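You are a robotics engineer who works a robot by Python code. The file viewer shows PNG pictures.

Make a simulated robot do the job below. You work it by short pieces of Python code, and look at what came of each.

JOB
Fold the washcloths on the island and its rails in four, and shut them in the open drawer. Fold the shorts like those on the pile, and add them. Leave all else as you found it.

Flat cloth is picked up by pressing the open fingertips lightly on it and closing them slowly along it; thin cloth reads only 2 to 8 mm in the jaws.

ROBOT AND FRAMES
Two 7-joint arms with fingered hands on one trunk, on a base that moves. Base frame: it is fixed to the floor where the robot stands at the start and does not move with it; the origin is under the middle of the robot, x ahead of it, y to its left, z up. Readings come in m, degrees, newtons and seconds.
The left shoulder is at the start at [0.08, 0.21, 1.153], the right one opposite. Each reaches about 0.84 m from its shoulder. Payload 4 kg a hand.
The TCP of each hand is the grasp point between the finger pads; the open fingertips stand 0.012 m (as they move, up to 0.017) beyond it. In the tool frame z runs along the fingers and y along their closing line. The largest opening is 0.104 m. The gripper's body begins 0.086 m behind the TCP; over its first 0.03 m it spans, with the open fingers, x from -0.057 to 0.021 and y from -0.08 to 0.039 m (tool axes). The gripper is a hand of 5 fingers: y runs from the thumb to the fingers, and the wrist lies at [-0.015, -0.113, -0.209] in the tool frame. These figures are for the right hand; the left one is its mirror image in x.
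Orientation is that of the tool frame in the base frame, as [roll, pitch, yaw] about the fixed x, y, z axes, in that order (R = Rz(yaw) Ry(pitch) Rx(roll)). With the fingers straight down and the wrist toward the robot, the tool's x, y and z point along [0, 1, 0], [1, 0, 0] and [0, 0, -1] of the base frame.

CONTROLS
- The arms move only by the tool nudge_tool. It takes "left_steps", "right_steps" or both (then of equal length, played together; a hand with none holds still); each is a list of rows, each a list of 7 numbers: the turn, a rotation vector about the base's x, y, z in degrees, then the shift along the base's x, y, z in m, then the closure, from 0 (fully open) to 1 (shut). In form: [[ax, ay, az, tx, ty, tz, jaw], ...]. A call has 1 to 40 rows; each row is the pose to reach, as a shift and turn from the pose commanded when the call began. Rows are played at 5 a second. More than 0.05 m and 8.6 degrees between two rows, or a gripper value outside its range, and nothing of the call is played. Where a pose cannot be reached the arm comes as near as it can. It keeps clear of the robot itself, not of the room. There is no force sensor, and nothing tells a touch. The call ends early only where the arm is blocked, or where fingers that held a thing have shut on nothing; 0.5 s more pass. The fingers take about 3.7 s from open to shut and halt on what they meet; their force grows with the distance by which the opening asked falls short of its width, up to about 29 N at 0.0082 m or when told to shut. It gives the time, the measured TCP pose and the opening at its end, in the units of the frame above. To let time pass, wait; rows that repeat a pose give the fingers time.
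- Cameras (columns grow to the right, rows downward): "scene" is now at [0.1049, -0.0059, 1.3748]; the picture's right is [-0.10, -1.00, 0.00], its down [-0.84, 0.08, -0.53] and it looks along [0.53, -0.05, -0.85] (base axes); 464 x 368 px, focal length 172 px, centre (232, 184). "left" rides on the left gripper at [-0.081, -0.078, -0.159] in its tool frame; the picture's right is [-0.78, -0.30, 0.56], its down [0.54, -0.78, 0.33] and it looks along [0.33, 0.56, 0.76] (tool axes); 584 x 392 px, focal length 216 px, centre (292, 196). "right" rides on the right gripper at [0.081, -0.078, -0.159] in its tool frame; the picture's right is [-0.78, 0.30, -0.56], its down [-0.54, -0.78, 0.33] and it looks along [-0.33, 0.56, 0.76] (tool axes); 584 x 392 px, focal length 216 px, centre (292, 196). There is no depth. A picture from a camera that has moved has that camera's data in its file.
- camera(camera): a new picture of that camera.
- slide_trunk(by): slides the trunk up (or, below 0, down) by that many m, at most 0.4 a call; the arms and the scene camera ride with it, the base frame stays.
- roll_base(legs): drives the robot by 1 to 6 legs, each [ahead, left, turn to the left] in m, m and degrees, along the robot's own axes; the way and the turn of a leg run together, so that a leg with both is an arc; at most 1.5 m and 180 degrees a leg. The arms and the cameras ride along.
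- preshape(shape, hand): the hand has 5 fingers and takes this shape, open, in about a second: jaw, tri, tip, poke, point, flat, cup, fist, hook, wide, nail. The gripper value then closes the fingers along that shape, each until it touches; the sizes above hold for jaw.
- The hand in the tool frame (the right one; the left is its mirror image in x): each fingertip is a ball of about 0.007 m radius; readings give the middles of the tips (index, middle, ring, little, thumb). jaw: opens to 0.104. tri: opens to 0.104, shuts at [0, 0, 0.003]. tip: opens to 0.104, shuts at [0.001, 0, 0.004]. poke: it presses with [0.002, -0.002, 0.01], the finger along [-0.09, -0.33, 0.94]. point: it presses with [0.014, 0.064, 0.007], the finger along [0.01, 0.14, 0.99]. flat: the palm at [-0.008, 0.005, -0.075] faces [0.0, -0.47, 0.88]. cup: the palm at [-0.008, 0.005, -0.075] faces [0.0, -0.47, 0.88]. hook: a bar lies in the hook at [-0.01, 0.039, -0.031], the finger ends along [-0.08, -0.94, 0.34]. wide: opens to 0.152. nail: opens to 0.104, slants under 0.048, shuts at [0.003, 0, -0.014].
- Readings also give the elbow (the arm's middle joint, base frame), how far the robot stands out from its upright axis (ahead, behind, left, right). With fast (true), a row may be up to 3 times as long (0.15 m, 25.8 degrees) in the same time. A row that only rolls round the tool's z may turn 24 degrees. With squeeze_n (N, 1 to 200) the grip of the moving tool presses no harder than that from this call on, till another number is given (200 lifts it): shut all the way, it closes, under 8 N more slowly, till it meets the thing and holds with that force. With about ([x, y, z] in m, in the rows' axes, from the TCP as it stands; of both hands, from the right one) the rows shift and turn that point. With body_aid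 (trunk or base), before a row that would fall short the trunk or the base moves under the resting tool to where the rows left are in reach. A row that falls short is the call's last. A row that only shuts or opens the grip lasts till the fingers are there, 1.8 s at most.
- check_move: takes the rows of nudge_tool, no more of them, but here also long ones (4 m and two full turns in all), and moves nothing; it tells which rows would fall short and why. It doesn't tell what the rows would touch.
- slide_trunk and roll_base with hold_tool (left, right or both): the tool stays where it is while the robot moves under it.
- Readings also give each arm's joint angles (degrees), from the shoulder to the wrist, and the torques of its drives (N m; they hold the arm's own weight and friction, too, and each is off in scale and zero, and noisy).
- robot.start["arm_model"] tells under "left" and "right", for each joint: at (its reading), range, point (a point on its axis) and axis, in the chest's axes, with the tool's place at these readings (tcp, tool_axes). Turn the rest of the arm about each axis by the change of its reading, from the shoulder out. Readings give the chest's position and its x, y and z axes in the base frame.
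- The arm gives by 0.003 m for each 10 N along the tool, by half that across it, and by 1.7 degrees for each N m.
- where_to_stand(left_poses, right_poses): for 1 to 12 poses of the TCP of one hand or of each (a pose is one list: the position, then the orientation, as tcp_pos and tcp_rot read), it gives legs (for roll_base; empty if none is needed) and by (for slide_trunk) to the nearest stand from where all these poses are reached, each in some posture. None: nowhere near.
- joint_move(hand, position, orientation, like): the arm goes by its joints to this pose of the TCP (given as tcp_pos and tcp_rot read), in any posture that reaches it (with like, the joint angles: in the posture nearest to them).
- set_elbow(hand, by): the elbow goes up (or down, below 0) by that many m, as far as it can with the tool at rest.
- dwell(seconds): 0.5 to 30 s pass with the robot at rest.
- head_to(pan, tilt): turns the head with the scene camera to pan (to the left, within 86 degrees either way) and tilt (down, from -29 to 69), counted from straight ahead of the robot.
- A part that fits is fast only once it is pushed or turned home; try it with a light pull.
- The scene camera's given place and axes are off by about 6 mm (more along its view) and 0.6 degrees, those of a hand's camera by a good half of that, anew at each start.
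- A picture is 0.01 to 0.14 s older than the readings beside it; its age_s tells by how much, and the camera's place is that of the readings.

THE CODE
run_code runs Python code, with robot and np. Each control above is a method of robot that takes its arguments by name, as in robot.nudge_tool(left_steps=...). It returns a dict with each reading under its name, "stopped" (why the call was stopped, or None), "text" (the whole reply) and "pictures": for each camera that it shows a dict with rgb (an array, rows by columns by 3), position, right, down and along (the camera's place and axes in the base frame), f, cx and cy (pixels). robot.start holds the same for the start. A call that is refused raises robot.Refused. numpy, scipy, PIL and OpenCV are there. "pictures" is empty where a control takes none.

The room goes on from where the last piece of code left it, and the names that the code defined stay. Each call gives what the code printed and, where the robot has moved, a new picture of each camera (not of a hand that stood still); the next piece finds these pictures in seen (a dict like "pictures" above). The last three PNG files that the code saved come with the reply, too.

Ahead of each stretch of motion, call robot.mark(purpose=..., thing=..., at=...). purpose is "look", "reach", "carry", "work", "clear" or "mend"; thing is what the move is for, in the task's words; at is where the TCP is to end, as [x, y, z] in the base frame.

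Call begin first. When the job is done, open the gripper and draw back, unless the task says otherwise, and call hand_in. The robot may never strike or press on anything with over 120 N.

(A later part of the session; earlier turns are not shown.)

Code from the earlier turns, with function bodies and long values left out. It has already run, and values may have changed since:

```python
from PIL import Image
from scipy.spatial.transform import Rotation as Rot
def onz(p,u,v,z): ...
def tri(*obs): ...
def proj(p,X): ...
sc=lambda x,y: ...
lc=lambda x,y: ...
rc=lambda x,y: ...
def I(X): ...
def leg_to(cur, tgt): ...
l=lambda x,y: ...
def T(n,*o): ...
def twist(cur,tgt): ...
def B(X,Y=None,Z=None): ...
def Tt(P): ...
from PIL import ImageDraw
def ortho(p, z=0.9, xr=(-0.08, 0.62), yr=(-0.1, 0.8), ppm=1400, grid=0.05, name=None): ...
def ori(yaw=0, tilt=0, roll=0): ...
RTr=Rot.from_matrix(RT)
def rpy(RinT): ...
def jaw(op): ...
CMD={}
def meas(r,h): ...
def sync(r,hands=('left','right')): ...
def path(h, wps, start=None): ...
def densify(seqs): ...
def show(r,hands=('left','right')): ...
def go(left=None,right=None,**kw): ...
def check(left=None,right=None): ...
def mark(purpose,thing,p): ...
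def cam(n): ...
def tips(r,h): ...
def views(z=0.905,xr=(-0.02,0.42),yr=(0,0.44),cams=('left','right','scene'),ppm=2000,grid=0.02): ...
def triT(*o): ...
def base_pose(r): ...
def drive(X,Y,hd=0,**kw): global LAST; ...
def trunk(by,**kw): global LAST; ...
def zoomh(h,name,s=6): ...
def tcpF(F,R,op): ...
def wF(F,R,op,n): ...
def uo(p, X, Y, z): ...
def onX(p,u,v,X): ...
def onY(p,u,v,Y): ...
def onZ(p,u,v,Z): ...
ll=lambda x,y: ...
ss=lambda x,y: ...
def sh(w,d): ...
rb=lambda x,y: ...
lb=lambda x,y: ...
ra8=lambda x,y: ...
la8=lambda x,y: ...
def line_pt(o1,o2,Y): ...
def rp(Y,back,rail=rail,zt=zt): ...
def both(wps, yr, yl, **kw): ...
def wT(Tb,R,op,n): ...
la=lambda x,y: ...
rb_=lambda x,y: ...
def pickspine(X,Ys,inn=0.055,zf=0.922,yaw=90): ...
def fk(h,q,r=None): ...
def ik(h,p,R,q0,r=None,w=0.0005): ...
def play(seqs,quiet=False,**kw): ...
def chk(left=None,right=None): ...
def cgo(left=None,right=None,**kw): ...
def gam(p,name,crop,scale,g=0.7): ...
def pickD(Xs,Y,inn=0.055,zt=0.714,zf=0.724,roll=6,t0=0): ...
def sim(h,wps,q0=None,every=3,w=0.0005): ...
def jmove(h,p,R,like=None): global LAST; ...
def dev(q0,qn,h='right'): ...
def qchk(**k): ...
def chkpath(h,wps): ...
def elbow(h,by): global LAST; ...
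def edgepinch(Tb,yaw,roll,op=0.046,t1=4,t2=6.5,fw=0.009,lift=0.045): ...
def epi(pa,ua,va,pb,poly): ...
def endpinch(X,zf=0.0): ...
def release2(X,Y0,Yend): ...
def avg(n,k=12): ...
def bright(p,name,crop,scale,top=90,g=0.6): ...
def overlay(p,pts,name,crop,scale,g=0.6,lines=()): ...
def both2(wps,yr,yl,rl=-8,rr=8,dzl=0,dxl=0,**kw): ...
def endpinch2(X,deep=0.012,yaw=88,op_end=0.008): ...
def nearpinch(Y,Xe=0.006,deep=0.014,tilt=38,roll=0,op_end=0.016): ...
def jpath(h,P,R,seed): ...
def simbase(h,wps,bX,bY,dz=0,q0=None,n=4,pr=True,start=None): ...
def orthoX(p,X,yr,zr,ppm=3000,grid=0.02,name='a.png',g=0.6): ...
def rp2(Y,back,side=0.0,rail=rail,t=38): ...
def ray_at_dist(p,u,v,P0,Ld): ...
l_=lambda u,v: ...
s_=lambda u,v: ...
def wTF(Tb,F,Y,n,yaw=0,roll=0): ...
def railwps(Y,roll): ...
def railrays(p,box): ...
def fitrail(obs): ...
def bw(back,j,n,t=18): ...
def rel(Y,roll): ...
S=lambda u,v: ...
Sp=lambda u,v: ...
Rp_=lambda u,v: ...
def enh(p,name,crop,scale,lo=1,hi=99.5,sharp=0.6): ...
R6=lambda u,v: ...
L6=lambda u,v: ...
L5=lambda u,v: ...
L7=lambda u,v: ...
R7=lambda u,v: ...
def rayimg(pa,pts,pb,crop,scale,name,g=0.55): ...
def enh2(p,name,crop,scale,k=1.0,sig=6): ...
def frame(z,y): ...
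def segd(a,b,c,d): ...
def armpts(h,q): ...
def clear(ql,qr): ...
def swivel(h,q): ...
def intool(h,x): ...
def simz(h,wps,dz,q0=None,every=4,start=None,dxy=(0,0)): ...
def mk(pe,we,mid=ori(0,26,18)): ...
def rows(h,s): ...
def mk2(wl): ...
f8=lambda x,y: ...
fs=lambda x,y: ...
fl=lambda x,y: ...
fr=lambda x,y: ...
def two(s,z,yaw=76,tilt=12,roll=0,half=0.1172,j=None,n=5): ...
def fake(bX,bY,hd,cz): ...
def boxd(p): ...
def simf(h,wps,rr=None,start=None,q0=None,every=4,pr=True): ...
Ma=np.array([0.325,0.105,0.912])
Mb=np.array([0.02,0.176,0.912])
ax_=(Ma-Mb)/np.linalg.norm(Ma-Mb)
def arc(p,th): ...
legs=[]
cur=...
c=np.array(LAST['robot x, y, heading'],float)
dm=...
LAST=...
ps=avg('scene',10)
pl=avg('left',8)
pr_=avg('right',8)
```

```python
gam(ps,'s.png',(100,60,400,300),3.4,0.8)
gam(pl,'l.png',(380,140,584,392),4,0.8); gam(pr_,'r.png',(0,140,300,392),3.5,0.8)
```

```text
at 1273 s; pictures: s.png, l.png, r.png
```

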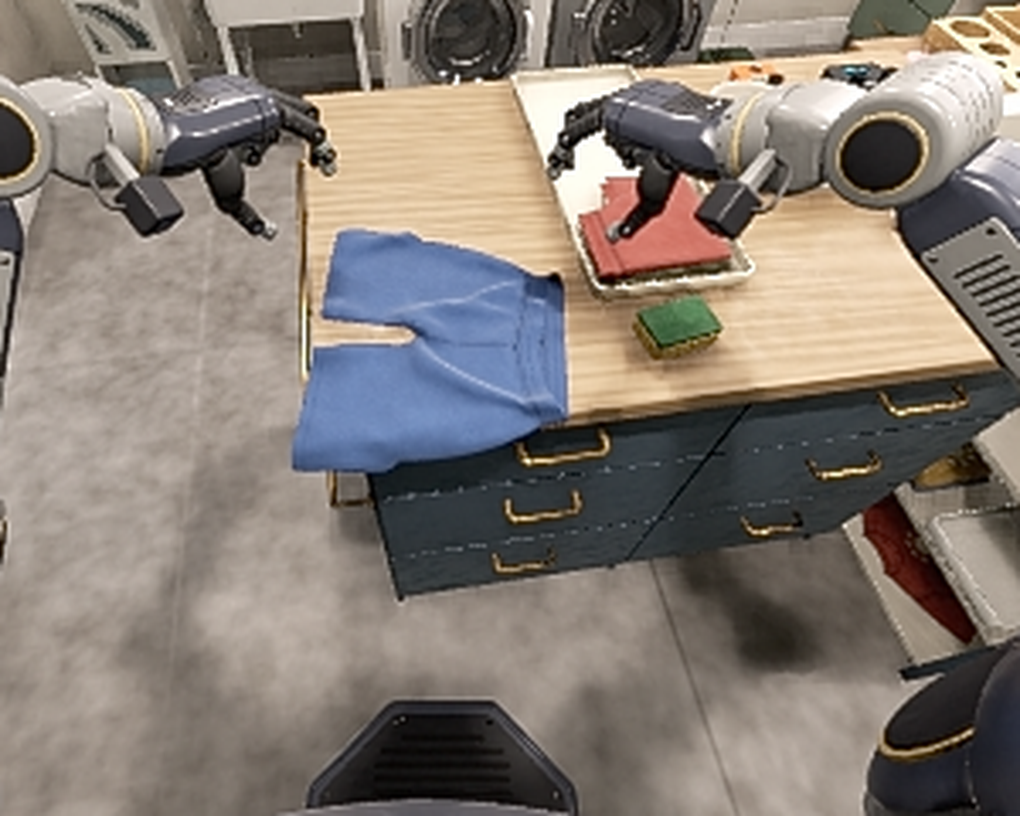

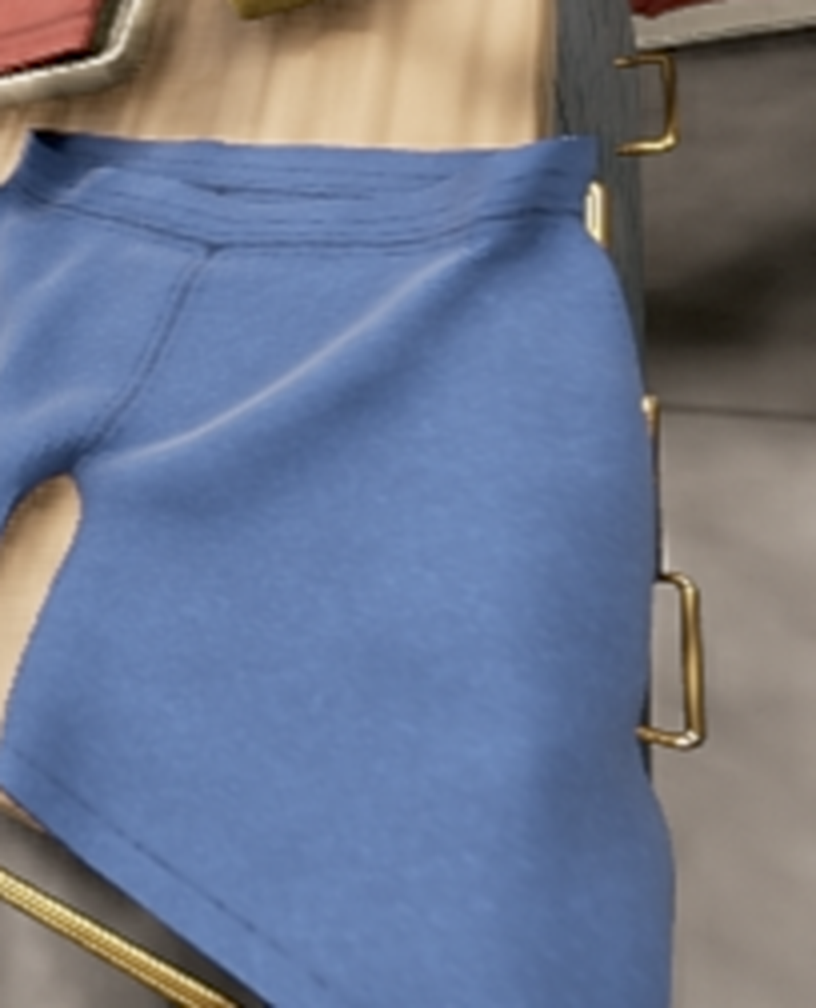

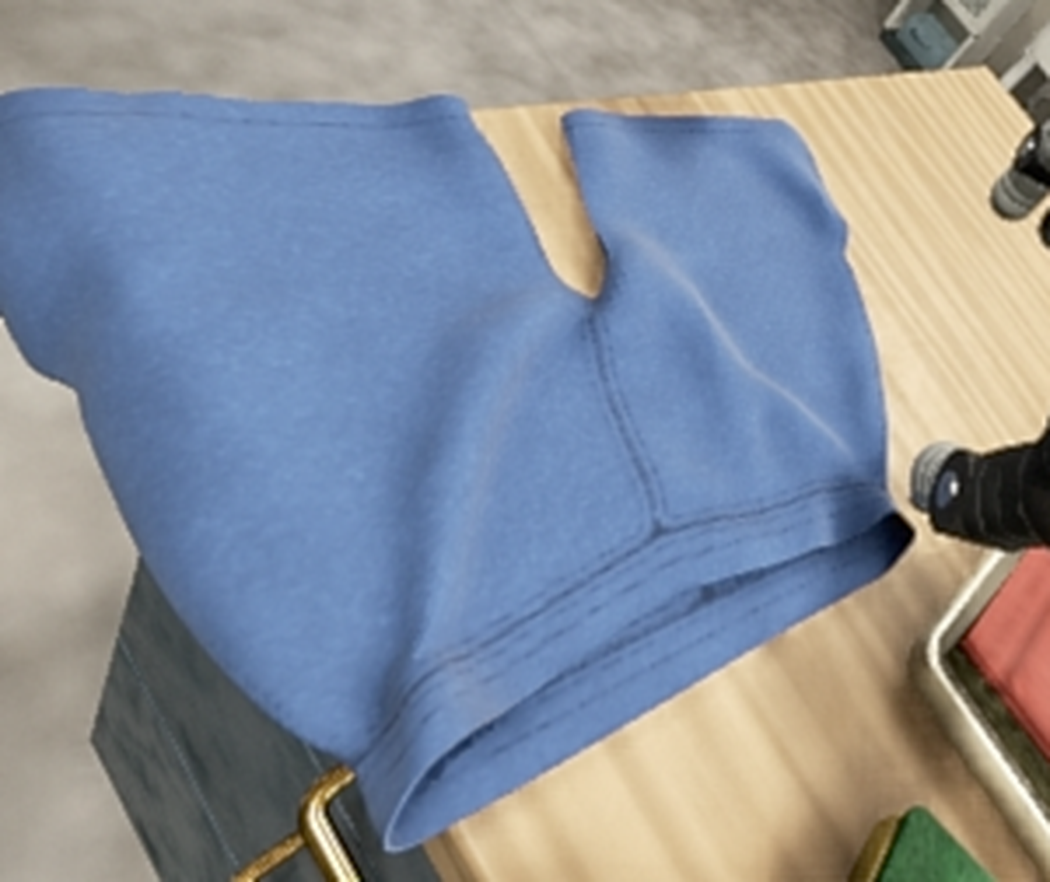

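```python
L=lambda u,v:(pl,380+u/4,140+v/4); Rr=lambda u,v:(pr_,u/3.5,140+v/3.5); S=lambda u,v:(ps,100+u/3.4,60+v/3.4)
print('B',triT(L(595,138),Rr(390,852)),triT(L(595,138),Rr(390,852),S(567,420)))
print('Bb',triT(L(582,215),Rr(355,765)))
print('bump',triT(L(650,790),Rr(75,388)),triT(L(650,790),Rr(75,388),S(400,464)))
print('A',triT(L(30,130),Rr(914,535)))
print('mid band',triT(L(208,250),Rr(657,530)))
print('mid band top',triT(L(220,192),Rr(708,595)))
print('crotch',triT(L(68,473),Rr(592,298)))
print('D',triT(Rr(-2,97),S(293,469)))
L2=lambda u,v:(pl,u/1.7,v/1.7)
print('inner R',triT(L2(641,570),Rr(468,102)),'inner L',triT(L2(600,536),Rr(565,118)),'C',triT(L2(515,478),Rr(795,122)), triT(S(338,230),Rr(795,122)))
for v in [300,400,500,600,700]:
    pass
poly=[(75/3.5,140+388/3.5),(100/3.5,140+480/3.5),(140/3.5,140+555/3.5),(200/3.5,140+650/3.5),(280/3.5,140+720/3.5),(355/3.5,140+765/3.5)]
for u,v in [(615,270),(640,380),(653,500),(650,620),(643,730)]:
    print(epi(pl,380+u/4,140+v/4,pr_,poly))
```

```text
B (array([ 0.305, -0.017,  0.925]), [0.0042, 0.0042]) (array([ 0.303, -0.017,  0.923]), [0.0056, 0.004, 0.0046])
Bb (array([ 0.276, -0.013,  0.916]), [0.004, 0.004])
bump (array([ 0.097, -0.024,  0.873]), [0.002, 0.002]) (array([ 0.097, -0.023,  0.874]), [0.0016, 0.0025, 0.0009])
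A (array([0.347, 0.213, 0.927]), [0.0033, 0.0033])
mid band (array([0.265, 0.106, 0.913]), [0.0044, 0.0044])
mid band top (array([0.302, 0.11 , 0.911]), [0.0032, 0.0032])
crotch (array([0.143, 0.14 , 0.914]), [0.0033, 0.0033])
D (array([-0.03 , -0.015,  0.89 ]), [0.0034, 0.0034])
inner R (array([0.015, 0.133, 0.926]), [0.001, 0.001]) inner L (array([0.026, 0.184, 0.919]), [0.0017, 0.0017]) C (array([0.05 , 0.35 , 0.913]), [0.0083, 0.0083]) (array([0.046, 0.366, 0.911]), [0.0004, 0.0004])
(array([ 0.267, -0.015,  0.896]), 0.0001)
(array([ 0.237, -0.019,  0.869]), 0.0001)
(array([ 0.205, -0.02 ,  0.839]), 0.0)
(array([ 0.173, -0.017,  0.807]), 0.0)
(array([ 0.143, -0.012,  0.775]), 0.0)
at 1273 s; pictures: none, as the robot has not moved
```

```python
for o in [L(555,10),L(553,70),L(550,135)]: print('edge left cam',onZ(*o,0.9).round(3))
for o in [Rr(447,830),Rr(470,875)]: print('edge right cam',onZ(*o,0.9).round(3))
for o in [Rr(480,110),Rr(700,91),Rr(990,68)]: print('near edge right cam',onZ(*o,0.9).round(3))
for o in [L2(465,505),L2(640,582)]: print('near edge left cam',onZ(*o,0.9).round(3))
for o in [S(600,412),S(800,390),S(306,200),S(308,320)]: print('scene',onZ(*o,0.9).round(3))
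for h in ('left','right'): print(h,np.array(LAST[h+'_fingertips']).round(3),LAST[h+'_opening'])
show(LAST); print(base_pose(LAST))
ortho(pl,z=0.912,xr=(-0.08,0.45),yr=(-0.08,0.45),ppm=1600,name='ol.png');ortho(pr_,z=0.912,xr=(-0.08,0.45),yr=(-0.08,0.45),ppm=1600,name='or.png')
```

```text
edge left cam [0.406 0.003 0.9  ]
edge left cam [0.369 0.003 0.9  ]
edge left cam [0.332 0.003 0.9  ]
edge right cam [ 0.31  -0.002  0.9  ]
edge right cam [ 0.327 -0.002  0.9  ]
near edge right cam [0.    0.152 0.9  ]
near edge right cam [-0.003  0.31   0.9  ]
near edge right cam [-0.007  0.768  0.9  ]
near edge left cam [-0.013  0.424  0.9  ]
near edge left cam [0.007 0.145 0.9  ]
scene [ 0.348 -0.     0.9  ]
scene [ 0.606 -0.005  0.9  ]
scene [-0.003  0.459  0.9  ]
scene [-0.005  0.203  0.9  ]
left [[-0.009  0.037  0.004]
 [ 0.008  0.037  0.004]
 [ 0.025 -0.008 -0.055]
 [ 0.036 -0.008 -0.062]
 [ 0.    -0.038  0.002]] 0.059
right [[ 0.01   0.038  0.004]
 [-0.01   0.037  0.004]
 [-0.024 -0.007 -0.054]
 [-0.036 -0.008 -0.062]
 [ 0.    -0.038  0.003]] 0.0605
left T [0.0407 0.0998 1.1676] err mm [0. 0. 0.] rot err [0. 0. 0.] open 0.059 q [ 43.  52. -43. 104.  62. -74. -11.] elbow [-0.25 -0.17  1.09]
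right T [0.3021 0.061  1.1662] err mm [0. 0. 0.] rot err [0. 0. 0.] open 0.0605 q [ 57.  74. -70. 104.  78. -51.  -1.] elbow [ 0.58 -0.32  1.2 ]
[ 0.09   -0.4661 81.7   ]
at 1273 s; pictures: ol.png, or.png
```

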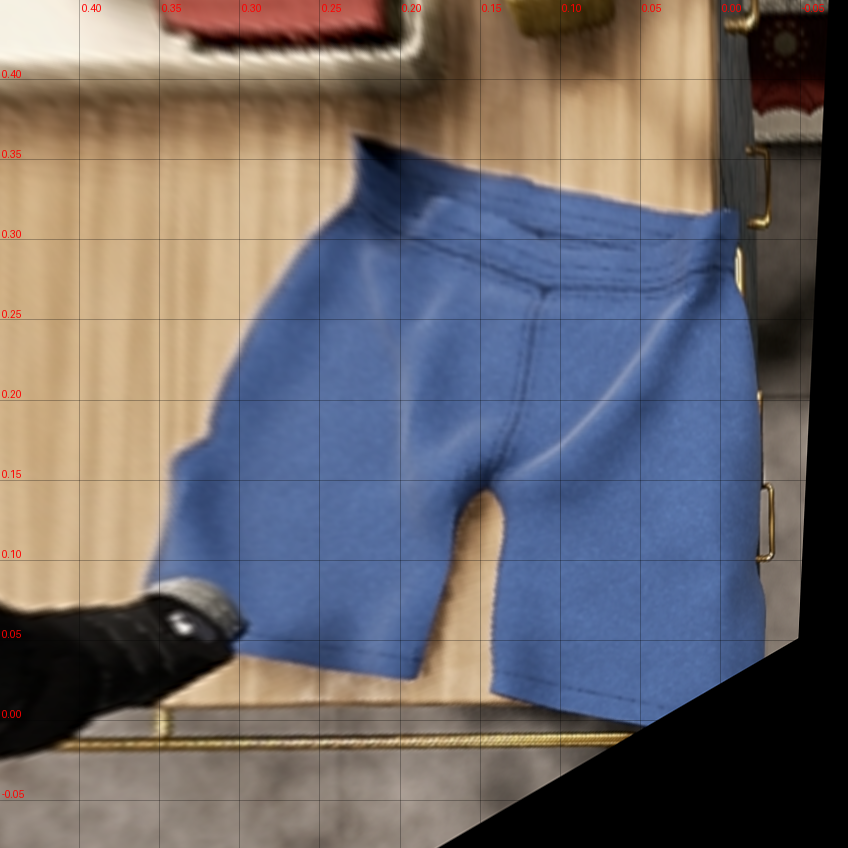

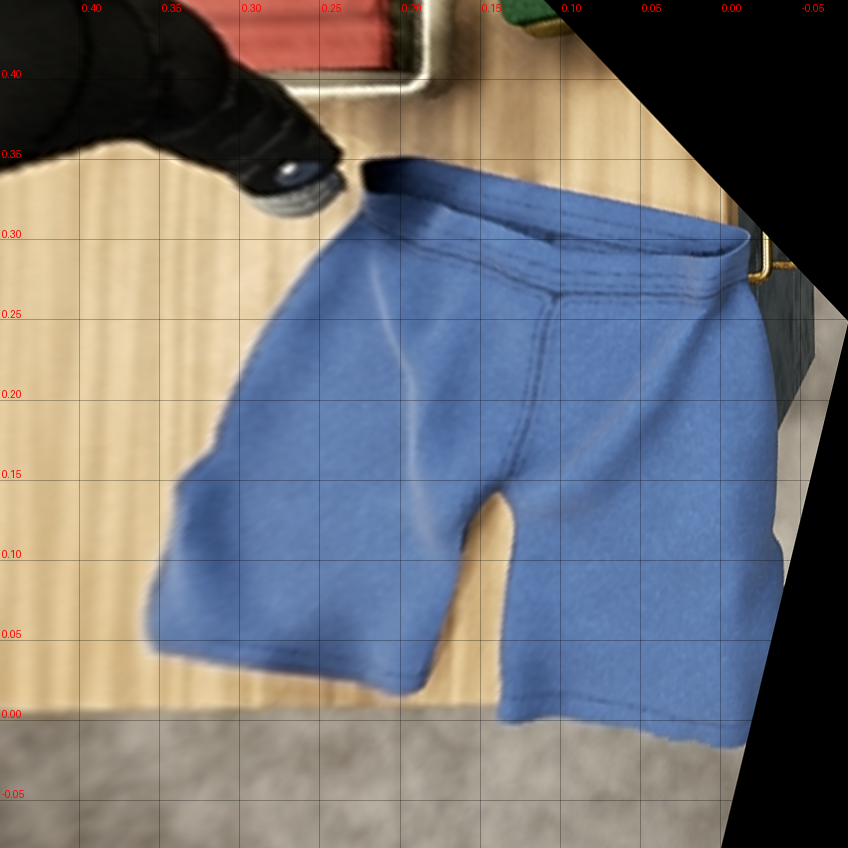

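```python
Ma=np.array([0.328,0.103,0.912]);Mb=np.array([0.015,0.165,0.912]);ax_=(Ma-Mb)/np.linalg.norm(Ma-Mb)
print(arc((0.025,-0.005,0.912),90),arc((0.025,-0.005,0.912),180),arc((0.272,0.010,0.912),180),arc((0.305,-0.017,0.912),180),arc((-0.025,-0.03,0.912),180))
XL,XR=0.025,0.272
Rp=ori(80,41,0)
appL=[((0.02,0.0,1.03),ori(68,35,0),jaw(0.075),7),wT((XL-0.008,-0.058,0.892),Rp,0.08,6),wT((XL-0.005,-0.04,0.868),Rp,0.08,4)]
appR=[((0.275,-0.005,1.04),ori(94,35,0),jaw(0.07),7),wT((XR-0.008,-0.058,0.905),Rp,0.07,6),wT((XR-0.005,-0.04,0.884),Rp,0.07,4)]
ql=simf('left',appL); qr=simf('right',appR); print(clear(ql,qr)); print(chk(appL,appR))
```

```text
[0.057  0.1567 1.0768] [0.0891 0.3184 0.912 ] [0.3117 0.2103 0.912 ] [0.3525 0.2227 0.912 ] [0.0524 0.3605 0.912 ]
3 [0.03 0.05 1.1 ] [ 53.  21. -52. 124.  34. -68. -10.] 0.0 elb(chest) [ 0.12  0.29 -0.28] clr 0.328
7 [ 0.02 -0.01  1.01] [ 47. -29. -36. 127.  29. -42. -47.] 0.0 elb(chest) [-0.04  0.1  -0.25] clr 0.302
11 [ 0.02 -0.02  0.94] [ 25. -35. -23. 114.  49.  -9. -63.] 0.0 elb(chest) [-0.09  0.14 -0.24] clr 0.27
15 [ 0.03 -0.01  0.9 ] [ 17. -29. -21. 105.  51.   2. -61.] 0.0 elb(chest) [-0.08  0.17 -0.25] clr 0.244
16 [ 0.03 -0.01  0.9 ] [ 17. -29. -21. 104.  51.   2. -61.] 0.0 elb(chest) [-0.08  0.17 -0.25] clr 0.241
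left min arm-to-island 0.241 row 16 ikerr 0.0
3 [0.29 0.03 1.11] [ 63.  51. -81. 121.  31. -53.  25.] 0.0 elb(chest) [ 0.16 -0.42 -0.19] clr 0.365
7 [ 0.27 -0.01  1.02] [  91.   27. -123.  123.  -21.  -45.   45.] 0.0 elb(chest) [ 0.06 -0.36 -0.26] clr 0.317
11 [ 0.27 -0.03  0.95] [ 101.   27. -147.  111.  -60.  -49.   81.] 0.0 elb(chest) [ 0.04 -0.36 -0.26] clr 0.282
15 [ 0.27 -0.01  0.92] [  96.   24. -144.  103.  -66.  -49.   89.] 0.0 elb(chest) [ 0.05 -0.35 -0.27] clr 0.256
16 [ 0.27 -0.01  0.91] [  96.   24. -143.  102.  -67.  -49.   89.] 0.0 elb(chest) [ 0.05 -0.34 -0.27] clr 0.252
right min arm-to-island 0.252 row 16 ikerr 0.0
[[0.42 0.43 0.43 0.42]
 [0.46 0.28 0.28 0.2 ]
 [0.48 0.27 0.25 0.17]
 [0.43 0.18 0.18 0.09]]
True
at 1273 s; pictures: scene
```

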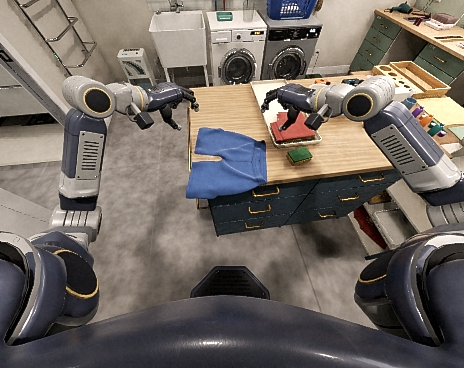

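```python
def mkapp(yl,yr,rl=0,rr=0):
    RL=ori(yl,41,rl); RR=ori(yr,41,rr)
    aL=[((0.02,0.0,1.03),ori((yl*2+44)/3,35,rl),jaw(0.075),7),wT((XL-0.012,-0.058,0.892),RL,0.08,6),wT((XL-0.008,-0.04,0.868),RL,0.08,4)]
    aR=[((0.275,-0.005,1.04),ori((yr*2+120)/3,35,rr),jaw(0.07),7),wT((XR+0.008,-0.058,0.905),RR,0.07,6),wT((XR+0.005,-0.04,0.884),RR,0.07,4)]
    return aL,aR
for yl,yr in [(65,100),(58,108),(50,115)]:
    aL,aR=mkapp(yl,yr); print('==',yl,yr)
    ql=simf('left',aL,every=6); qr=simf('right',aR,every=6); print(clear(ql,qr).min())
```

```text
== 65 100
5 [0.02 0.01 1.05] [ 60.  -7. -46. 126.  39. -65. -40.] 0.0 elb(chest) [ 0.04  0.17 -0.3 ] clr 0.324
11 [ 0.03 -0.03  0.94] [ 53. -36. -26. 113.  66. -46. -91.] 0.0 elb(chest) [-0.04  0.06 -0.23] clr 0.265
16 [ 0.03 -0.01  0.9 ] [ 55. -33. -28. 104.  73. -42. -99.] 0.0 elb(chest) [-0.03  0.07 -0.24] clr 0.235
left min arm-to-island 0.235 row 16 ikerr 0.0
5 [0.28 0.   1.06] [ 78.  39. -97. 122.  27. -42.  14.] 0.0 elb(chest) [ 0.1  -0.4  -0.23] clr 0.332
11 [ 0.27 -0.03  0.95] [ 107.   35. -139.  111.  -43.  -17.   67.] 0.0 elb(chest) [ 0.01 -0.38 -0.24] clr 0.276
16 [ 0.27 -0.01  0.91] [ 106.   30. -139.  103.  -62.  -15.   85.] 0.0 elb(chest) [ 0.02 -0.37 -0.25] clr 0.247
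right min arm-to-island 0.247 row 16 ikerr 0.0
0.19
== 58 108
5 [0.02 0.01 1.05] [ 62.  -4. -47. 124.  45. -68. -42.] 0.0 elb(chest) [ 0.05  0.19 -0.3 ] clr 0.32
11 [ 0.03 -0.03  0.94] [ 59. -33. -27. 112.  65. -57. -91.] 0.0 elb(chest) [-0.02  0.06 -0.24] clr 0.262
16 [ 0.03 -0.01  0.9 ] [ 61. -30. -30. 103.  70. -53. -98.] 0.0 elb(chest) [-0.01  0.07 -0.25] clr 0.231
left min arm-to-island 0.231 row 16 ikerr 0.0
5 [0.28 0.   1.06] [ 78.  43. -95. 120.  38. -38.   7.] 0.0 elb(chest) [ 0.1  -0.42 -0.22] clr 0.328
11 [ 0.27 -0.03  0.95] [ 107.   36. -134.  110.   -0.   -7.   26.] 0.0 elb(chest) [ 0.01 -0.39 -0.24] clr 0.269
16 [ 0.27 -0.01  0.91] [ 104.   32. -133.  101.  -45.   -3.   68.] 0.0 elb(chest) [ 0.02 -0.37 -0.25] clr 0.24
right min arm-to-island 0.24 row 16 ikerr 0.0
0.22
== 50 115
5 [0.02 0.01 1.05] [ 63.   0. -47. 122.  51. -71. -44.] 0.0 elb(chest) [ 0.06  0.21 -0.3 ] clr 0.317
11 [ 0.03 -0.03  0.94] [ 64. -29. -29. 110.  65. -68. -90.] 0.0 elb(chest) [-0.    0.07 -0.25] clr 0.258
16 [ 0.04 -0.01  0.9 ] [ 65. -26. -32. 101.  69. -63. -97.] 0.0 elb(chest) [ 0.01  0.08 -0.26] clr 0.227
left min arm-to-island 0.227 row 16 ikerr 0.0
5 [0.28 0.   1.06] [ 78.  46. -95. 118.  49. -35.  -1.] 0.0 elb(chest) [ 0.1  -0.43 -0.21] clr 0.324
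11 [ 0.27 -0.03  0.95] [  98.   42. -129.  107.   41.   -3.  -10.] 0.0 elb(chest) [ 0.03 -0.42 -0.21] clr 0.26
16 [ 0.26 -0.01  0.91] [  92.   40. -128.   99.   41.    4.  -10.] 0.0 elb(chest) [ 0.05 -0.41 -0.22] clr 0.23
right min arm-to-island 0.23 row 16 ikerr 0.0
0.23
at 1273 s; pictures: none, as the robot has not moved
```

```python
PL0=np.array([0.025,-0.005,0.912]);PR0=np.array([0.272,0.010,0.912])
def arcp(p,th,k=0.92,zadd=0):
    q_=arc(p,th); q_[2]=0.912+(q_[2]-0.912)*k+zadd; return q_
def foldw(P0,yaw,ths,zend=0.028):
    out=[]
    for th,n in ths:
        t=np.interp(th,[0,45,90,135,171,180],[41,32,20,2,-10,-12]); y=np.interp(th,[0,180],yaw)
        out.append((arcp(P0,th,0.92,zend*(th/180)**2),ori(y,t,0),1,n))
    return out
for yl,yr in [((72,66),(92,96)),((80,72),(80,90))]:
    print('=====',yl,yr)
    aL,aR=mkapp(yl[0],yr[0])
    qs={}
    for h,a,P0,yw,thm in (('left',aL,PL0,yl,(74,106)),('right',aR,PR0,yr,(64,116))):
        w=a+[(P0,ori(yw[0],41,0),1,6)]+foldw(P0,yw,[(25,3),(50,3),(thm[0],3)])
        q=simf(h,w,every=8)
        rr,mv=fake(0.09+0.09*np.cos(np.radians(81.7)),-0.466+0.09*np.sin(np.radians(81.7)),81.7,1.285)
        p_,R_=mv(w[-1][0],w[-1][1])
        q=simf(h,foldw(P0,yw,[(135,4),(160,3),(180,4)]),rr=rr,start=(p_,R_,1),q0=q,every=4); qs[h]=q
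```

```text
===== (72, 66) (92, 96)
7 [ 0.02 -0.01  1.01] [ 53. -27. -36. 126.  39. -50. -55.] 0.0 elb(chest) [-0.02  0.1  -0.26] clr 0.301
15 [ 0.03 -0.01  0.9 ] [  44.  -34.  -26.  105.   79.  -27. -100.] 0.0 elb(chest) [-0.06  0.09 -0.24] clr 0.242
23 [ 0.03 -0.    0.93] [ 49. -34. -31. 110.  62. -30. -85.] 0.0 elb(chest) [-0.05  0.08 -0.24] clr 0.244
31 [0.05 0.11 1.06] [107. -54. -90. 112.  -8. -53. -55.] 0.168 elb(chest) [ 0.13 -0.03 -0.18] clr 0.3
left min arm-to-island 0.237 row 17 ikerr 0.168
3 [0.08 0.27 1.03] [107. -61. -90.  96. -36. -31. -44.] 0.65 elb(chest) [ 0.14 -0.05 -0.14] clr 0.261
7 [0.09 0.31 0.97] [107. -50. -90.  86. -36. -19. -34.] 0.97 elb(chest) [ 0.13 -0.02 -0.19] clr 0.191
10 [0.09 0.32 0.94] [107. -46. -90.  83. -36. -17. -30.] 1.059 elb(chest) [ 0.12 -0.   -0.21] clr 0.165
left min arm-to-island 0.165 row 10 ikerr 1.059
7 [ 0.28 -0.01  1.02] [  96.   30. -120.  122.   -1.  -36.   28.] 0.0 elb(chest) [ 0.05 -0.36 -0.26] clr 0.313
15 [ 0.28 -0.02  0.92] [ 106.   29. -144.  104.  -65.  -28.   87.] 0.0 elb(chest) [ 0.02 -0.36 -0.25] clr 0.257
23 [0.27 0.01 0.92] [  97.   25. -133.  102.  -52.  -27.   75.] 0.0 elb(chest) [ 0.05 -0.35 -0.27] clr 0.234
31 [0.28 0.07 1.  ] [ 56.  45. -94. 107.   0. -51.  52.] 0.0 elb(chest) [ 0.18 -0.4  -0.21] clr 0.268
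right min arm-to-island 0.233 row 22 ikerr 0.0
3 [0.31 0.18 0.99] [ 38.  64. -81.  89.  41. -66.  38.] 0.0 elb(chest) [ 0.28 -0.39 -0.13] clr 0.278
7 [0.31 0.21 0.96] [ 29.  66. -79.  72.  50. -66.  29.] 0.0 elb(chest) [ 0.31 -0.36 -0.12] clr 0.27
10 [0.31 0.21 0.94] [ 25.  67. -79.  65.  54. -67.  25.] 0.0 elb(chest) [ 0.32 -0.34 -0.12] clr 0.264
right min arm-to-island 0.25 row 0 ikerr 0.0
===== (80, 72) (80, 90)
7 [ 0.02 -0.01  1.01] [ 47. -29. -36. 127.  30. -42. -48.] 0.0 elb(chest) [-0.04  0.1  -0.25] clr 0.302
15 [ 0.02 -0.01  0.9 ] [ 15. -29. -19. 105.  53.   2. -62.] 0.0 elb(chest) [-0.08  0.17 -0.25] clr 0.245
23 [ 0.03 -0.    0.93] [ 36. -33. -30. 110.  44. -10. -61.] 0.0 elb(chest) [-0.07  0.12 -0.24] clr 0.247
31 [0.05 0.11 1.06] [107. -58. -90. 111. -16. -51. -51.] 0.095 elb(chest) [ 0.13 -0.04 -0.16] clr 0.307
left min arm-to-island 0.241 row 17 ikerr 0.095
3 [0.08 0.27 1.03] [107. -62. -90.  95. -42. -29. -35.] 0.615 elb(chest) [ 0.14 -0.05 -0.14] clr 0.262
7 [0.09 0.31 0.97] [107. -50. -90.  86. -42. -18. -24.] 0.95 elb(chest) [ 0.13 -0.02 -0.19] clr 0.191
10 [0.09 0.32 0.94] [107. -46. -90.  83. -41. -17. -21.] 1.044 elb(chest) [ 0.12 -0.   -0.21] clr 0.165
left min arm-to-island 0.165 row 10 ikerr 1.044
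7 [ 0.28 -0.01  1.02] [  91.   28. -122.  123.  -22.  -46.   46.] 0.0 elb(chest) [ 0.06 -0.36 -0.26] clr 0.317
15 [ 0.28 -0.02  0.92] [  99.   26. -145.  103.  -66.  -48.   90.] 0.0 elb(chest) [ 0.04 -0.35 -0.26] clr 0.258
23 [0.27 0.01 0.92] [  97.   19. -137.  101.  -60.  -43.   79.] 0.0 elb(chest) [ 0.05 -0.32 -0.28] clr 0.234
31 [0.28 0.07 1.  ] [ 107.  -20. -112.  107.  -15.  -49.   -5.] 0.0 elb(chest) [ 0.09 -0.12 -0.28] clr 0.269
right min arm-to-island 0.233 row 22 ikerr 0.0
3 [0.31 0.18 0.99] [107. -59. -90.  99. -38. -44. -36.] 0.33 elb(chest) [ 0.13  0.04 -0.15] clr 0.26
7 [0.31 0.21 0.96] [107. -53. -90.  92. -41. -37. -29.] 0.561 elb(chest) [ 0.13  0.02 -0.18] clr 0.222
10 [0.31 0.21 0.94] [107. -51. -90.  90. -42. -36. -27.] 0.632 elb(chest) [ 0.13  0.02 -0.19] clr 0.206
right min arm-to-island 0.206 row 10 ikerr 0.632
at 1273 s; pictures: none, as the robot has not moved
```

```python
import io, contextlib
def quiet(f,*a,**k):
    with contextlib.redirect_stdout(io.StringIO()): return f(*a,**k)
def elb(h,q,rr=None):
    rr=rr or LAST; c=Tt(rr['chest position']); ax=RTr.inv().apply(np.array(rr['chest axes'])); return (ax@(fk(h,q,rr)[2][3]-c)).round(2)
RL=ori(70,41,0)
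for mid,Rm in [((-0.05,0.0,1.03),ori(44,25,0)),((-0.05,0.02,1.0),ori(60,20,0)),((-0.03,-0.02,1.05),ori(60,10,0)),((-0.08,0.0,1.03),ori(70,30,0)),((0.0,0.0,1.0),ori(44,20,-15)),((0.0,0.0,1.0),ori(70,20,-20)),((0.0,0.0,1.0),ori(70,20,20))]:
    aL=[(mid,Rm,jaw(0.075),7),wT((XL-0.012,-0.058,0.892),RL,0.08,6),wT((XL-0.008,-0.04,0.868),RL,0.08,4)]
    q=quiet(simf,'left',aL); print(mid,q.round(0),elb('left',q))
```

```text
(-0.05, 0.0, 1.03) [  72.  -42.  -33.  105.   70.  -48. -108.] [ 0.    0.01 -0.21]
(-0.05, 0.02, 1.0) [  62.  -38.  -31.  105.   73.  -41. -104.] [-0.02  0.04 -0.23]
(-0.03, -0.02, 1.05) [  55.  -36.  -30.  105.   75.  -36. -102.] [-0.04  0.06 -0.23]
(-0.08, 0.0, 1.03) [  63.  -38.  -32.  105.   73.  -41. -104.] [-0.02  0.04 -0.22]
(0.0, 0.0, 1.0) [  67.  -40.  -32.  105.   71.  -44. -106.] [-0.01  0.02 -0.22]
(0.0, 0.0, 1.0) [  55.  -36.  -30.  105.   75.  -36. -102.] [-0.04  0.06 -0.23]
(0.0, 0.0, 1.0) [-16. -26.   5. 105.  29.  -0. -27.] [-0.07  0.25 -0.26]
at 1273 s; pictures: none, as the robot has not moved
```

```python
RL=ori(70,41,0); w=wT((XL-0.008,-0.04,0.868),RL,0.08,4)
rng=np.random.default_rng(0); sols=[]
rg=np.array(robot.start['arm_model']['left']['range'])
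for i in range(120):
    q0=rng.uniform(rg[:,0],rg[:,1]); q,e=ik('left',w[0],RL,q0)
    if e<1e-3: sols.append((swivel('left',q)[0],q))
sols.sort(key=lambda s:s[0])
for s,q in sols[::2]: print(round(s),q.round(0),elb('left',q))
print('now',swivel('left',np.array(LAST['left_joint angles'])),swivel('right',np.array(LAST['right_joint angles'])))
```

```text
-97 [ 107.  -60.  -30.  105. -127.   76.   55.] [ 0.15 -0.05 -0.14]
-81 [ -85.   53.  147.  105.   60.  -66. -118.] [ 0.09 -0.04 -0.17]
-81 [ -85.   53.  147.  105.   60.  -66. -118.] [ 0.09 -0.04 -0.17]
-81 [ -85.   53.  147.  105.   60.  -66. -118.] [ 0.09 -0.04 -0.17]
-81 [ -85.   53.  147.  104.   60.  -66. -118.] [ 0.09 -0.04 -0.17]
-80 [  93.  -53.  -33.  105.   60.  -65. -117.] [ 0.08 -0.04 -0.17]
-67 [ -98.   47.  146.  105.   66.  -56. -112.] [ 0.04 -0.02 -0.19]
-62 [  78.  -45.  -34.  105. -112.   52.   70.] [ 0.02 -0.01 -0.2 ]
-57 [-107.   43.  147.  105. -111.   48.   72.] [ 0.    0.01 -0.21]
-48 [  63.  -39.  -32.  105.   73.  -41. -104.] [-0.02  0.03 -0.22]
-41 [  56.  -36.  -30.  105.   75.  -37. -102.] [-0.04  0.06 -0.23]
-39 [  54.  -35.  -29.  105. -104.   35.   79.] [-0.04  0.06 -0.23]
-30 [  42.  -32.  -25.  105. -101.   28.   82.] [-0.06  0.1  -0.25]
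-28 [  39.  -31.  -24.  105. -101.   26.   83.] [-0.06  0.11 -0.25]
-23 [ 32. -30. -21. 105.  81. -22. -96.] [-0.07  0.13 -0.25]
-19 [ 27. -29. -18. 105. -98.  20.  85.] [-0.07  0.14 -0.25]
-8 [  8. -27.  -8. 104. -95.  11.  89.] [-0.07  0.19 -0.26]
-5 [  3. -26.  -6. 105.  85.  -9. -90.] [-0.07  0.2  -0.26]
-4 [  1. -26.  -5. 104. -94.   8.  91.] [-0.07  0.21 -0.26]
2 [-10. -26.   1. 104. -93.   3.  93.] [-0.07  0.23 -0.26]
5 [-16. -26.   5. 105.  55.  -0. -53.] [-0.07  0.25 -0.26]
5 [-16. -26.   5. 105.  44.  -0. -41.] [-0.07  0.25 -0.26]
5 [-16. -26.   5. 105.  31.  -0. -29.] [-0.07  0.25 -0.26]
6 [-17. -26.   5. 105.  17.  -0. -15.] [-0.07  0.25 -0.26]
6 [-17. -26.   5. 105.  10.  -0.  -8.] [-0.07  0.25 -0.26]
6 [-17. -26.   5. 105.  -3.  -0.   5.] [-0.07  0.25 -0.26]
6 [-17. -26.   5. 105. -27.  -0.  29.] [-0.07  0.25 -0.26]
6 [ -17.  -26.    5.  105.  141.    0. -138.] [-0.07  0.25 -0.26]
6 [ -18.  -26.    6.  104.  108.    1. -105.] [-0.07  0.25 -0.26]
11 [-26. -27.  10. 104.  94.   4. -88.] [-0.06  0.27 -0.26]
14 [-31. -27.  13. 105.  94.   7. -87.] [-0.06  0.29 -0.26]
34 [-61. -33.  26. 105.  99.  22. -79.] [-0.02  0.36 -0.24]
39 [-67. -35.  29. 105. 101.  26. -77.] [-0.    0.38 -0.24]
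55 [  95.   41. -147.  105.  -74.  -39.  108.] [ 0.05  0.42 -0.21]
64 [  87.   45. -146.  105.  -71.  -45.  111.] [ 0.08  0.43 -0.2 ]
69 [  82.   47. -146.  105.  -69.  -49.  113.] [ 0.1   0.44 -0.19]
79 [-107.  -52.   33.  104.  -65.  -56.  117.] [ 0.14  0.45 -0.17]
82 [  70.   53. -147.  105.  -64.  -59.  118.] [ 0.15  0.45 -0.17]
82 [  70.   53. -147.  105.  -64.  -59.  118.] [ 0.15  0.45 -0.17]
82 [  70.   53. -147.  105.  116.   59.  -62.] [ 0.15  0.45 -0.17]
now (np.float64(33.20083277517687), array([-1.  , -0.03,  0.  ]), array([-0.1 , -0.35,  1.29]), array([-0.24, -0.17,  1.09]), array([-0.11, -0.02,  1.31])) (np.float64(64.74138523223293), array([ 0.95, -0.31,  0.  ]), array([ 0.31, -0.42,  1.28]), array([ 0.58, -0.31,  1.19]), array([ 0.42, -0.09,  1.31]))
at 1273 s; pictures: none, as the robot has not moved
```

```python
def run(h,wps,rr,start,q):
    s=path(h,wps,start=start); emax=0; worst=9; out=[]
    for p_,R1,j in s:
        q,e_=ik(h,p_,R1,q,r=rr); pts=fk(h,q,rr)[2]; emax=max(emax,e_)
        worst=min(worst,min(boxd(pts[3]+(pts[5]-pts[3])*t) for t in (0,.25,.5,.75,1))); out.append(q)
    return q,round(emax,3),round(worst,3),np.array(out)
hd=np.radians(81.7); fw=np.array([np.cos(hd),np.sin(hd)])
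for back,cz in [(0,1.2),(0,1.15),(0.06,1.2),(0.06,1.15),(0.06,1.285),(0.1,1.2)]:
    b=np.array([0.09,-0.466])-back*fw
    rr,mv=fake(b[0],b[1],81.7,cz)
    print('== back',back,'cz',cz)
    for h,P0,yw,thm,X_,zt,op in (('left',PL0,(70,66),74,XL,0.868,0.08),('right',PR0,(92,96),64,XR,0.884,0.07)):
        p0,R0_=mv(CMD[h][0],CMD[h][1]); Rp=ori(yw[0],41,0)
        a=[wT((X_-0.008,-0.06,zt+0.035),Rp,op,10),wT((X_-0.005,-0.04,zt),Rp,op,3)]
        q,e1,c1,_=run(h,a,rr,(p0,R0_,0.4),np.array(LAST[h+'_joint angles']))
        w=[(P0,Rp,1,4)]+foldw(P0,yw,[(25,2),(50,2),(thm,2)])
        q2,e2,c2,_=run(h,w,rr,a[-1][:3],q)
        print(h,q.round(0),elb(h,q,rr),e1,c1,'|',q2.round(0),elb(h,q2,rr),e2,c2)
```

```text
== back 0 cz 1.2
left [ 40. -32. -29. 121.  47. -30. -65.] [-0.06  0.1  -0.24] 0.0 0.236 | [ 30.  44. -43. 112.  21. -80.  18.] [ 0.24  0.32 -0.22] 0.0 0.237
right [ 104.   26. -137.  118.  -37.  -34.   55.] [ 0.03 -0.35 -0.26] 0.0 0.252 | [ 47.  46. -75. 114.  12. -65.  39.] [ 0.21 -0.38 -0.21] 0.0 0.233
== back 0 cz 1.15
left [ 42. -30. -35. 129.  31. -36. -48.] [-0.05  0.11 -0.25] 0.0 0.236 | [ 25.  52. -35. 111.  25. -88.  18.] [ 0.28  0.31 -0.2 ] 0.0 0.219
right [  89.   29. -123.  125.  -27.  -45.   50.] [ 0.06 -0.37 -0.26] 0.0 0.252 | [ 43.  56. -69. 115.  20. -72.  42.] [ 0.24 -0.39 -0.17] 0.0 0.233
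== back 0.06 cz 1.2
left [ 47. -18. -42. 113.  32. -29. -45.] [-0.    0.14 -0.28] 0.0 0.236 | [ 25.  50. -40.  98.  23. -73.  15.] [ 0.27  0.31 -0.21] 0.0 0.237
right [  86.   17. -110.  109.  -22.  -31.   38.] [ 0.07 -0.3  -0.29] 0.0 0.252 | [ 39.  52. -69. 101.  16. -59.  37.] [ 0.24 -0.37 -0.19] 0.0 0.233
== back 0.06 cz 1.15
left [ 49. -14. -48. 120.  19. -36. -28.] [ 0.01  0.16 -0.29] 0.0 0.236 | [ 23.  57. -36.  97.  26. -80.  16.] [ 0.3   0.31 -0.17] 0.0 0.237
right [ 70.  23. -96. 115. -16. -42.  38.] [ 0.1  -0.33 -0.28] 0.0 0.252 | [ 37.  59. -65. 102.  23. -65.  37.] [ 0.27 -0.38 -0.16] 0.0 0.233
== back 0.06 cz 1.285
left [ 42. -18. -34.  97.  66. -19. -80.] [-0.01  0.14 -0.28] 0.0 0.236 | [ 32.  39. -49.  96.  18. -60.  15.] [ 0.22  0.32 -0.24] 0.0 0.237
right [ 107.   13. -130.   95.  -45.  -15.   56.] [ 0.04 -0.28 -0.29] 0.0 0.252 | [ 44.  44. -79.  95.   6. -47.  42.] [ 0.21 -0.37 -0.22] 0.0 0.233
== back 0.1 cz 1.2
left [ 50.  -7. -51. 106.  22. -27. -28.] [ 0.04  0.18 -0.3 ] 0.0 0.236 | [ 23.  54. -39.  88.  25. -68.  14.] [ 0.29  0.31 -0.19] 0.0 0.237
right [ 61.  16. -83. 102. -16. -30.  32.] [ 0.1  -0.29 -0.29] 0.0 0.252 | [ 34.  54. -64.  91.  19. -55.  34.] [ 0.27 -0.36 -0.18] 0.0 0.233
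at 1273 s; pictures: none, as the robot has not moved
```

```python
cz=1.195
rr0,mv0=fake(0.09,-0.466,81.7,cz); b=np.array([0.09,-0.466])+0.09*fw; rr1,_=fake(b[0],b[1],81.7,cz)
qs={}
for h,P0,yw,thm,X_,zt,op in (('left',PL0,(70,66),74,XL,0.868,0.08),('right',PR0,(92,96),64,XR,0.884,0.07)):
    p0,R0_=mv0(CMD[h][0],CMD[h][1]); Rp=ori(yw[0],41,0)
    a=[wT((X_-0.008,-0.06,zt+0.035),Rp,op,10),wT((X_-0.005,-0.04,zt),Rp,op,3)]
    q=simf(h,a,rr=rr0,start=(p0,R0_,0.4),every=2)
    s=path(h,a,start=(p0,R0_,0.4)); print([ (p_+R1.apply([0,-(1-j)*0.052-0.007,0.003])).round(3).tolist() for p_,R1,j in s][4:], [ (p_+R1.apply([0,(1-j)*0.052+0.007,0.003])).round(3).tolist() for p_,R1,j in s][4:])
    w=[(P0,Rp,1,4)]+foldw(P0,yw,[(25,3),(50,3),(thm,3)])
    q=simf(h,w,rr=rr0,start=a[-1][:3],q0=q,every=3)
    q=simf(h,foldw(P0,yw,[(135,4),(160,3),(180,4)]),rr=rr1,start=(w[-1][0]+np.r_[0.09*fw,0],w[-1][1],1),q0=q)
```

```text
1 [0.04 0.09 1.07] [ 45.  45. -45. 111.  53. -72.  -7.] 0.0 elb(chest) [ 0.21  0.36 -0.22] clr 0.282
3 [0.04 0.05 1.04] [ 50.  30. -50. 122.  41. -69.  -7.] 0.0 elb(chest) [ 0.16  0.33 -0.27] clr 0.277
5 [0.03 0.02 1.  ] [ 56.   3. -52. 131.  29. -65. -21.] 0.0 elb(chest) [ 0.07  0.22 -0.3 ] clr 0.279
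7 [ 0.03 -0.02  0.97] [ 49. -25. -39. 133.  30. -52. -45.] 0.0 elb(chest) [-0.02  0.11 -0.27] clr 0.273
9 [ 0.03 -0.03  0.94] [ 41. -37. -30. 130.  40. -35. -60.] 0.0 elb(chest) [-0.07  0.09 -0.23] clr 0.269
11 [ 0.03 -0.01  0.91] [ 40. -34. -29. 123.  45. -31. -63.] 0.0 elb(chest) [-0.07  0.1  -0.24] clr 0.244
12 [ 0.03 -0.01  0.9 ] [ 40. -32. -30. 122.  46. -30. -63.] 0.0 elb(chest) [-0.06  0.1  -0.24] clr 0.236
left min arm-to-island 0.236 row 12 ikerr 0.0
[[0.014, 0.008, 0.997], [0.014, -0.012, 0.977], [0.014, -0.03, 0.957], [0.014, -0.045, 0.937], [0.015, -0.056, 0.919], [0.017, -0.06, 0.903], [0.018, -0.055, 0.888], [0.019, -0.045, 0.874], [0.02, -0.04, 0.868]] [[0.056, 0.066, 1.043], [0.053, 0.048, 1.026], [0.05, 0.032, 1.009], [0.047, 0.018, 0.992], [0.044, 0.01, 0.977], [0.041, 0.007, 0.965], [0.042, 0.012, 0.95], [0.043, 0.021, 0.936], [0.044, 0.027, 0.93]]
2 [ 0.03 -0.01  0.91] [ 41. -32. -30. 123.  45. -32. -61.] 0.0 elb(chest) [-0.06  0.1  -0.25] clr 0.238
5 [0.03 0.   0.95] [ 53. -26. -44. 129.  24. -45. -42.] 0.0 elb(chest) [-0.02  0.1  -0.26] clr 0.254
8 [0.03 0.04 1.01] [ 48.  13. -57. 130.   9. -67.   5.] 0.0 elb(chest) [ 0.1   0.26 -0.29] clr 0.273
11 [0.05 0.1  1.06] [ 33.  42. -46. 116.  20. -78.  19.] 0.0 elb(chest) [ 0.23  0.33 -0.23] clr 0.251
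12 [0.05 0.11 1.06] [ 31.  46. -44. 112.  23. -80.  20.] 0.0 elb(chest) [ 0.25  0.33 -0.22] clr 0.25
left min arm-to-island 0.237 row 0 ikerr 0.0
3 [0.08 0.27 1.03] [ 18.  65. -41.  76.  35. -87.  14.] 0.0 elb(chest) [ 0.33  0.31 -0.14] clr 0.216
7 [0.09 0.31 0.97] [ 11.  70. -41.  51.  38. -81.   7.] 0.0 elb(chest) [ 0.35  0.27 -0.12] clr 0.212
10 [0.09 0.32 0.94] [  8.  71. -42.  42.  39. -78.   4.] 0.0 elb(chest) [ 0.35  0.26 -0.11] clr 0.209
left min arm-to-island 0.208 row 9 ikerr 0.0
1 [0.3  0.05 1.07] [ 59.  68. -73. 111.  62. -49.  11.] 0.0 elb(chest) [ 0.2  -0.46 -0.12] clr 0.319
3 [0.29 0.03 1.04] [ 62.  57. -77. 120.  41. -51.  21.] 0.0 elb(chest) [ 0.18 -0.44 -0.17] clr 0.308
5 [0.28 0.   1.01] [ 70.  41. -89. 127.  19. -52.  25.] 0.0 elb(chest) [ 0.13 -0.4  -0.23] clr 0.297
7 [ 0.27 -0.02  0.98] [  88.   31. -114.  130.   -6.  -46.   33.] 0.0 elb(chest) [ 0.07 -0.37 -0.25] clr 0.292
9 [ 0.26 -0.03  0.95] [ 102.   28. -136.  127.  -32.  -42.   51.] 0.0 elb(chest) [ 0.03 -0.36 -0.26] clr 0.285
11 [ 0.27 -0.02  0.92] [ 103.   27. -136.  121.  -36.  -37.   55.] 0.0 elb(chest) [ 0.03 -0.35 -0.26] clr 0.259
12 [ 0.27 -0.01  0.91] [ 103.   26. -136.  119.  -36.  -36.   55.] 0.0 elb(chest) [ 0.03 -0.35 -0.26] clr 0.252
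right min arm-to-island 0.252 row 12 ikerr 0.0
[[0.293, -0.015, 1.003], [0.285, -0.029, 0.986], [0.278, -0.041, 0.968], [0.272, -0.051, 0.95], [0.267, -0.058, 0.933], [0.264, -0.06, 0.919], [0.265, -0.055, 0.905], [0.266, -0.045, 0.89], [0.267, -0.04, 0.884]] [[0.271, 0.049, 1.047], [0.267, 0.036, 1.031], [0.264, 0.023, 1.016], [0.262, 0.013, 1.0], [0.261, 0.006, 0.986], [0.262, 0.003, 0.974], [0.263, 0.009, 0.96], [0.264, 0.018, 0.946], [0.265, 0.023, 0.939]]
2 [0.27 0.   0.91] [  99.   24. -130.  117.  -32.  -34.   51.] 0.0 elb(chest) [ 0.04 -0.34 -0.27] clr 0.238
5 [0.27 0.02 0.94] [  85.   23. -113.  119.  -17.  -42.   39.] 0.0 elb(chest) [ 0.07 -0.34 -0.27] clr 0.241
8 [0.28 0.04 0.98] [ 58.  33. -85. 120.  -1. -58.  36.] 0.0 elb(chest) [ 0.15 -0.36 -0.25] clr 0.257
11 [0.28 0.06 1.  ] [ 47.  44. -74. 115.  11. -65.  38.] 0.0 elb(chest) [ 0.2  -0.37 -0.22] clr 0.262
12 [0.28 0.07 1.  ] [ 46.  46. -73. 114.  13. -66.  38.] 0.0 elb(chest) [ 0.21 -0.38 -0.21] clr 0.262
right min arm-to-island 0.233 row 3 ikerr 0.0
3 [0.31 0.18 0.99] [ 31.  65. -61.  92.  42. -83.  30.] 0.0 elb(chest) [ 0.3  -0.36 -0.14] clr 0.205
7 [0.31 0.21 0.96] [ 25.  68. -61.  75.  47. -83.  24.] 0.0 elb(chest) [ 0.32 -0.34 -0.12] clr 0.201
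10 [0.31 0.21 0.94] [ 22.  68. -61.  69.  49. -83.  21.] 0.0 elb(chest) [ 0.33 -0.33 -0.12] clr 0.199
right min arm-to-island 0.199 row 9 ikerr 0.0
at 1273 s; pictures: none, as the robot has not moved
```

```python
mark('reach','shorts',(0.15,-0.01,0.91))
trunk(1.195-LAST['chest position'][2])
RL=ori(70,41,0); RR=ori(92,41,0)
aL=[wT((XL-0.008,-0.06,0.903),RL,0.08,11),wT((XL-0.005,-0.042,0.868),RL,0.08,4)]
aR=[wT((XR-0.004,-0.06,0.919),RR,0.07,11),wT((XR-0.002,-0.042,0.884),RR,0.07,4)]
r=cgo(left=aL,right=aR); show(r)
for h in ('left','right'): print(tips(r,h).round(3)[[0,1,4]])
```

```text
chest z 1.1951 None
left T [ 0.0313 -0.0103  0.9008] err mm [-0.2  0.2 -0.3] rot err [ 0.1  0.1 -0. ] open 0.0785 q [ 21. -28. -20. 122.  34. -23. -45.] elbow [-0.08 -0.51  0.94]
right T [ 0.2694 -0.0118  0.9131] err mm [ 0.4  0.5 -0.7] rot err [ 0.  -0.1 -0.1] open 0.07 q [  97.   31. -132.  119.  -38.  -37.   62.] elbow [ 0.47 -0.47  0.94]
left T [ 0.0313 -0.0103  0.9008] err mm [-0.2  0.2 -0.3] rot err [ 0.1  0.1 -0. ] open 0.0785 q [ 21. -28. -20. 122.  34. -23. -45.] elbow [-0.08 -0.51  0.94]
right T [ 0.2694 -0.0118  0.9131] err mm [ 0.4  0.5 -0.7] rot err [ 0.  -0.1 -0.1] open 0.07 q [  97.   31. -132.  119.  -38.  -37.   62.] elbow [ 0.47 -0.47  0.94]
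[[ 0.052  0.022  0.929]
 [ 0.037  0.028  0.929]
 [ 0.02  -0.042  0.867]]
[[ 0.259  0.022  0.938]
 [ 0.278  0.023  0.938]
 [ 0.27  -0.043  0.883]]
at 1279 s; pictures: scene, right, left
```

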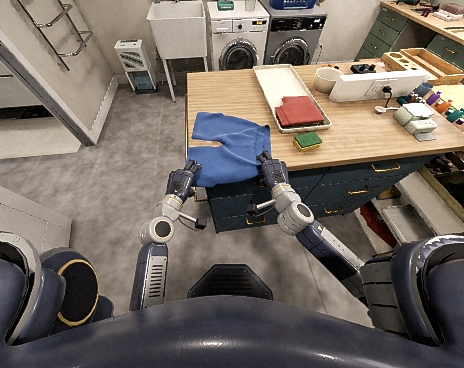

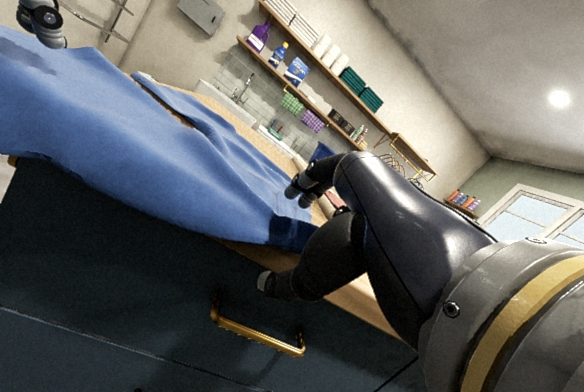

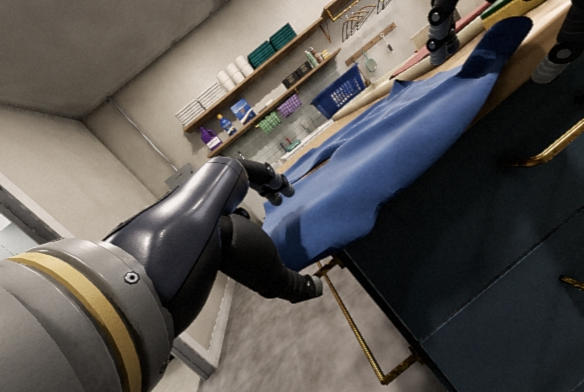

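```python
pl=avg('left',8); pr_=avg('right',8)
def ov(p,pts,name,crop,scale,g=0.6):
    im=255*(np.asarray(p['rgb']).astype(float)/255)**g
    im=Image.fromarray(im.astype('uint8')).crop(crop); im=im.resize((int(im.width*scale),int(im.height*scale)),Image.LANCZOS); d=ImageDraw.Draw(im)
    for x,c in pts:
        u,v=(proj(p,B(x))-crop[:2])*scale; d.ellipse([u-3,v-3,u+3,v+3],fill=c)
    im.save(name)
pts=[((x,0.002,0.9),'red') for x in np.arange(0,0.36,0.025)]+[((x,0.002,0.866),'yellow') for x in np.arange(0,0.36,0.025)]+[((x,-0.022,0.875),'lime') for x in np.arange(0,0.36,0.025)]+[((XL,-0.007,0.868),'white'),((XR,-0.007,0.884),'white')]
ov(pl,pts,'l.png',(230,0,584,330),2.8); ov(pr_,pts,'r.png',(0,50,380,330),2.6)
```

```text
at 1279 s; pictures: l.png, r.png
```

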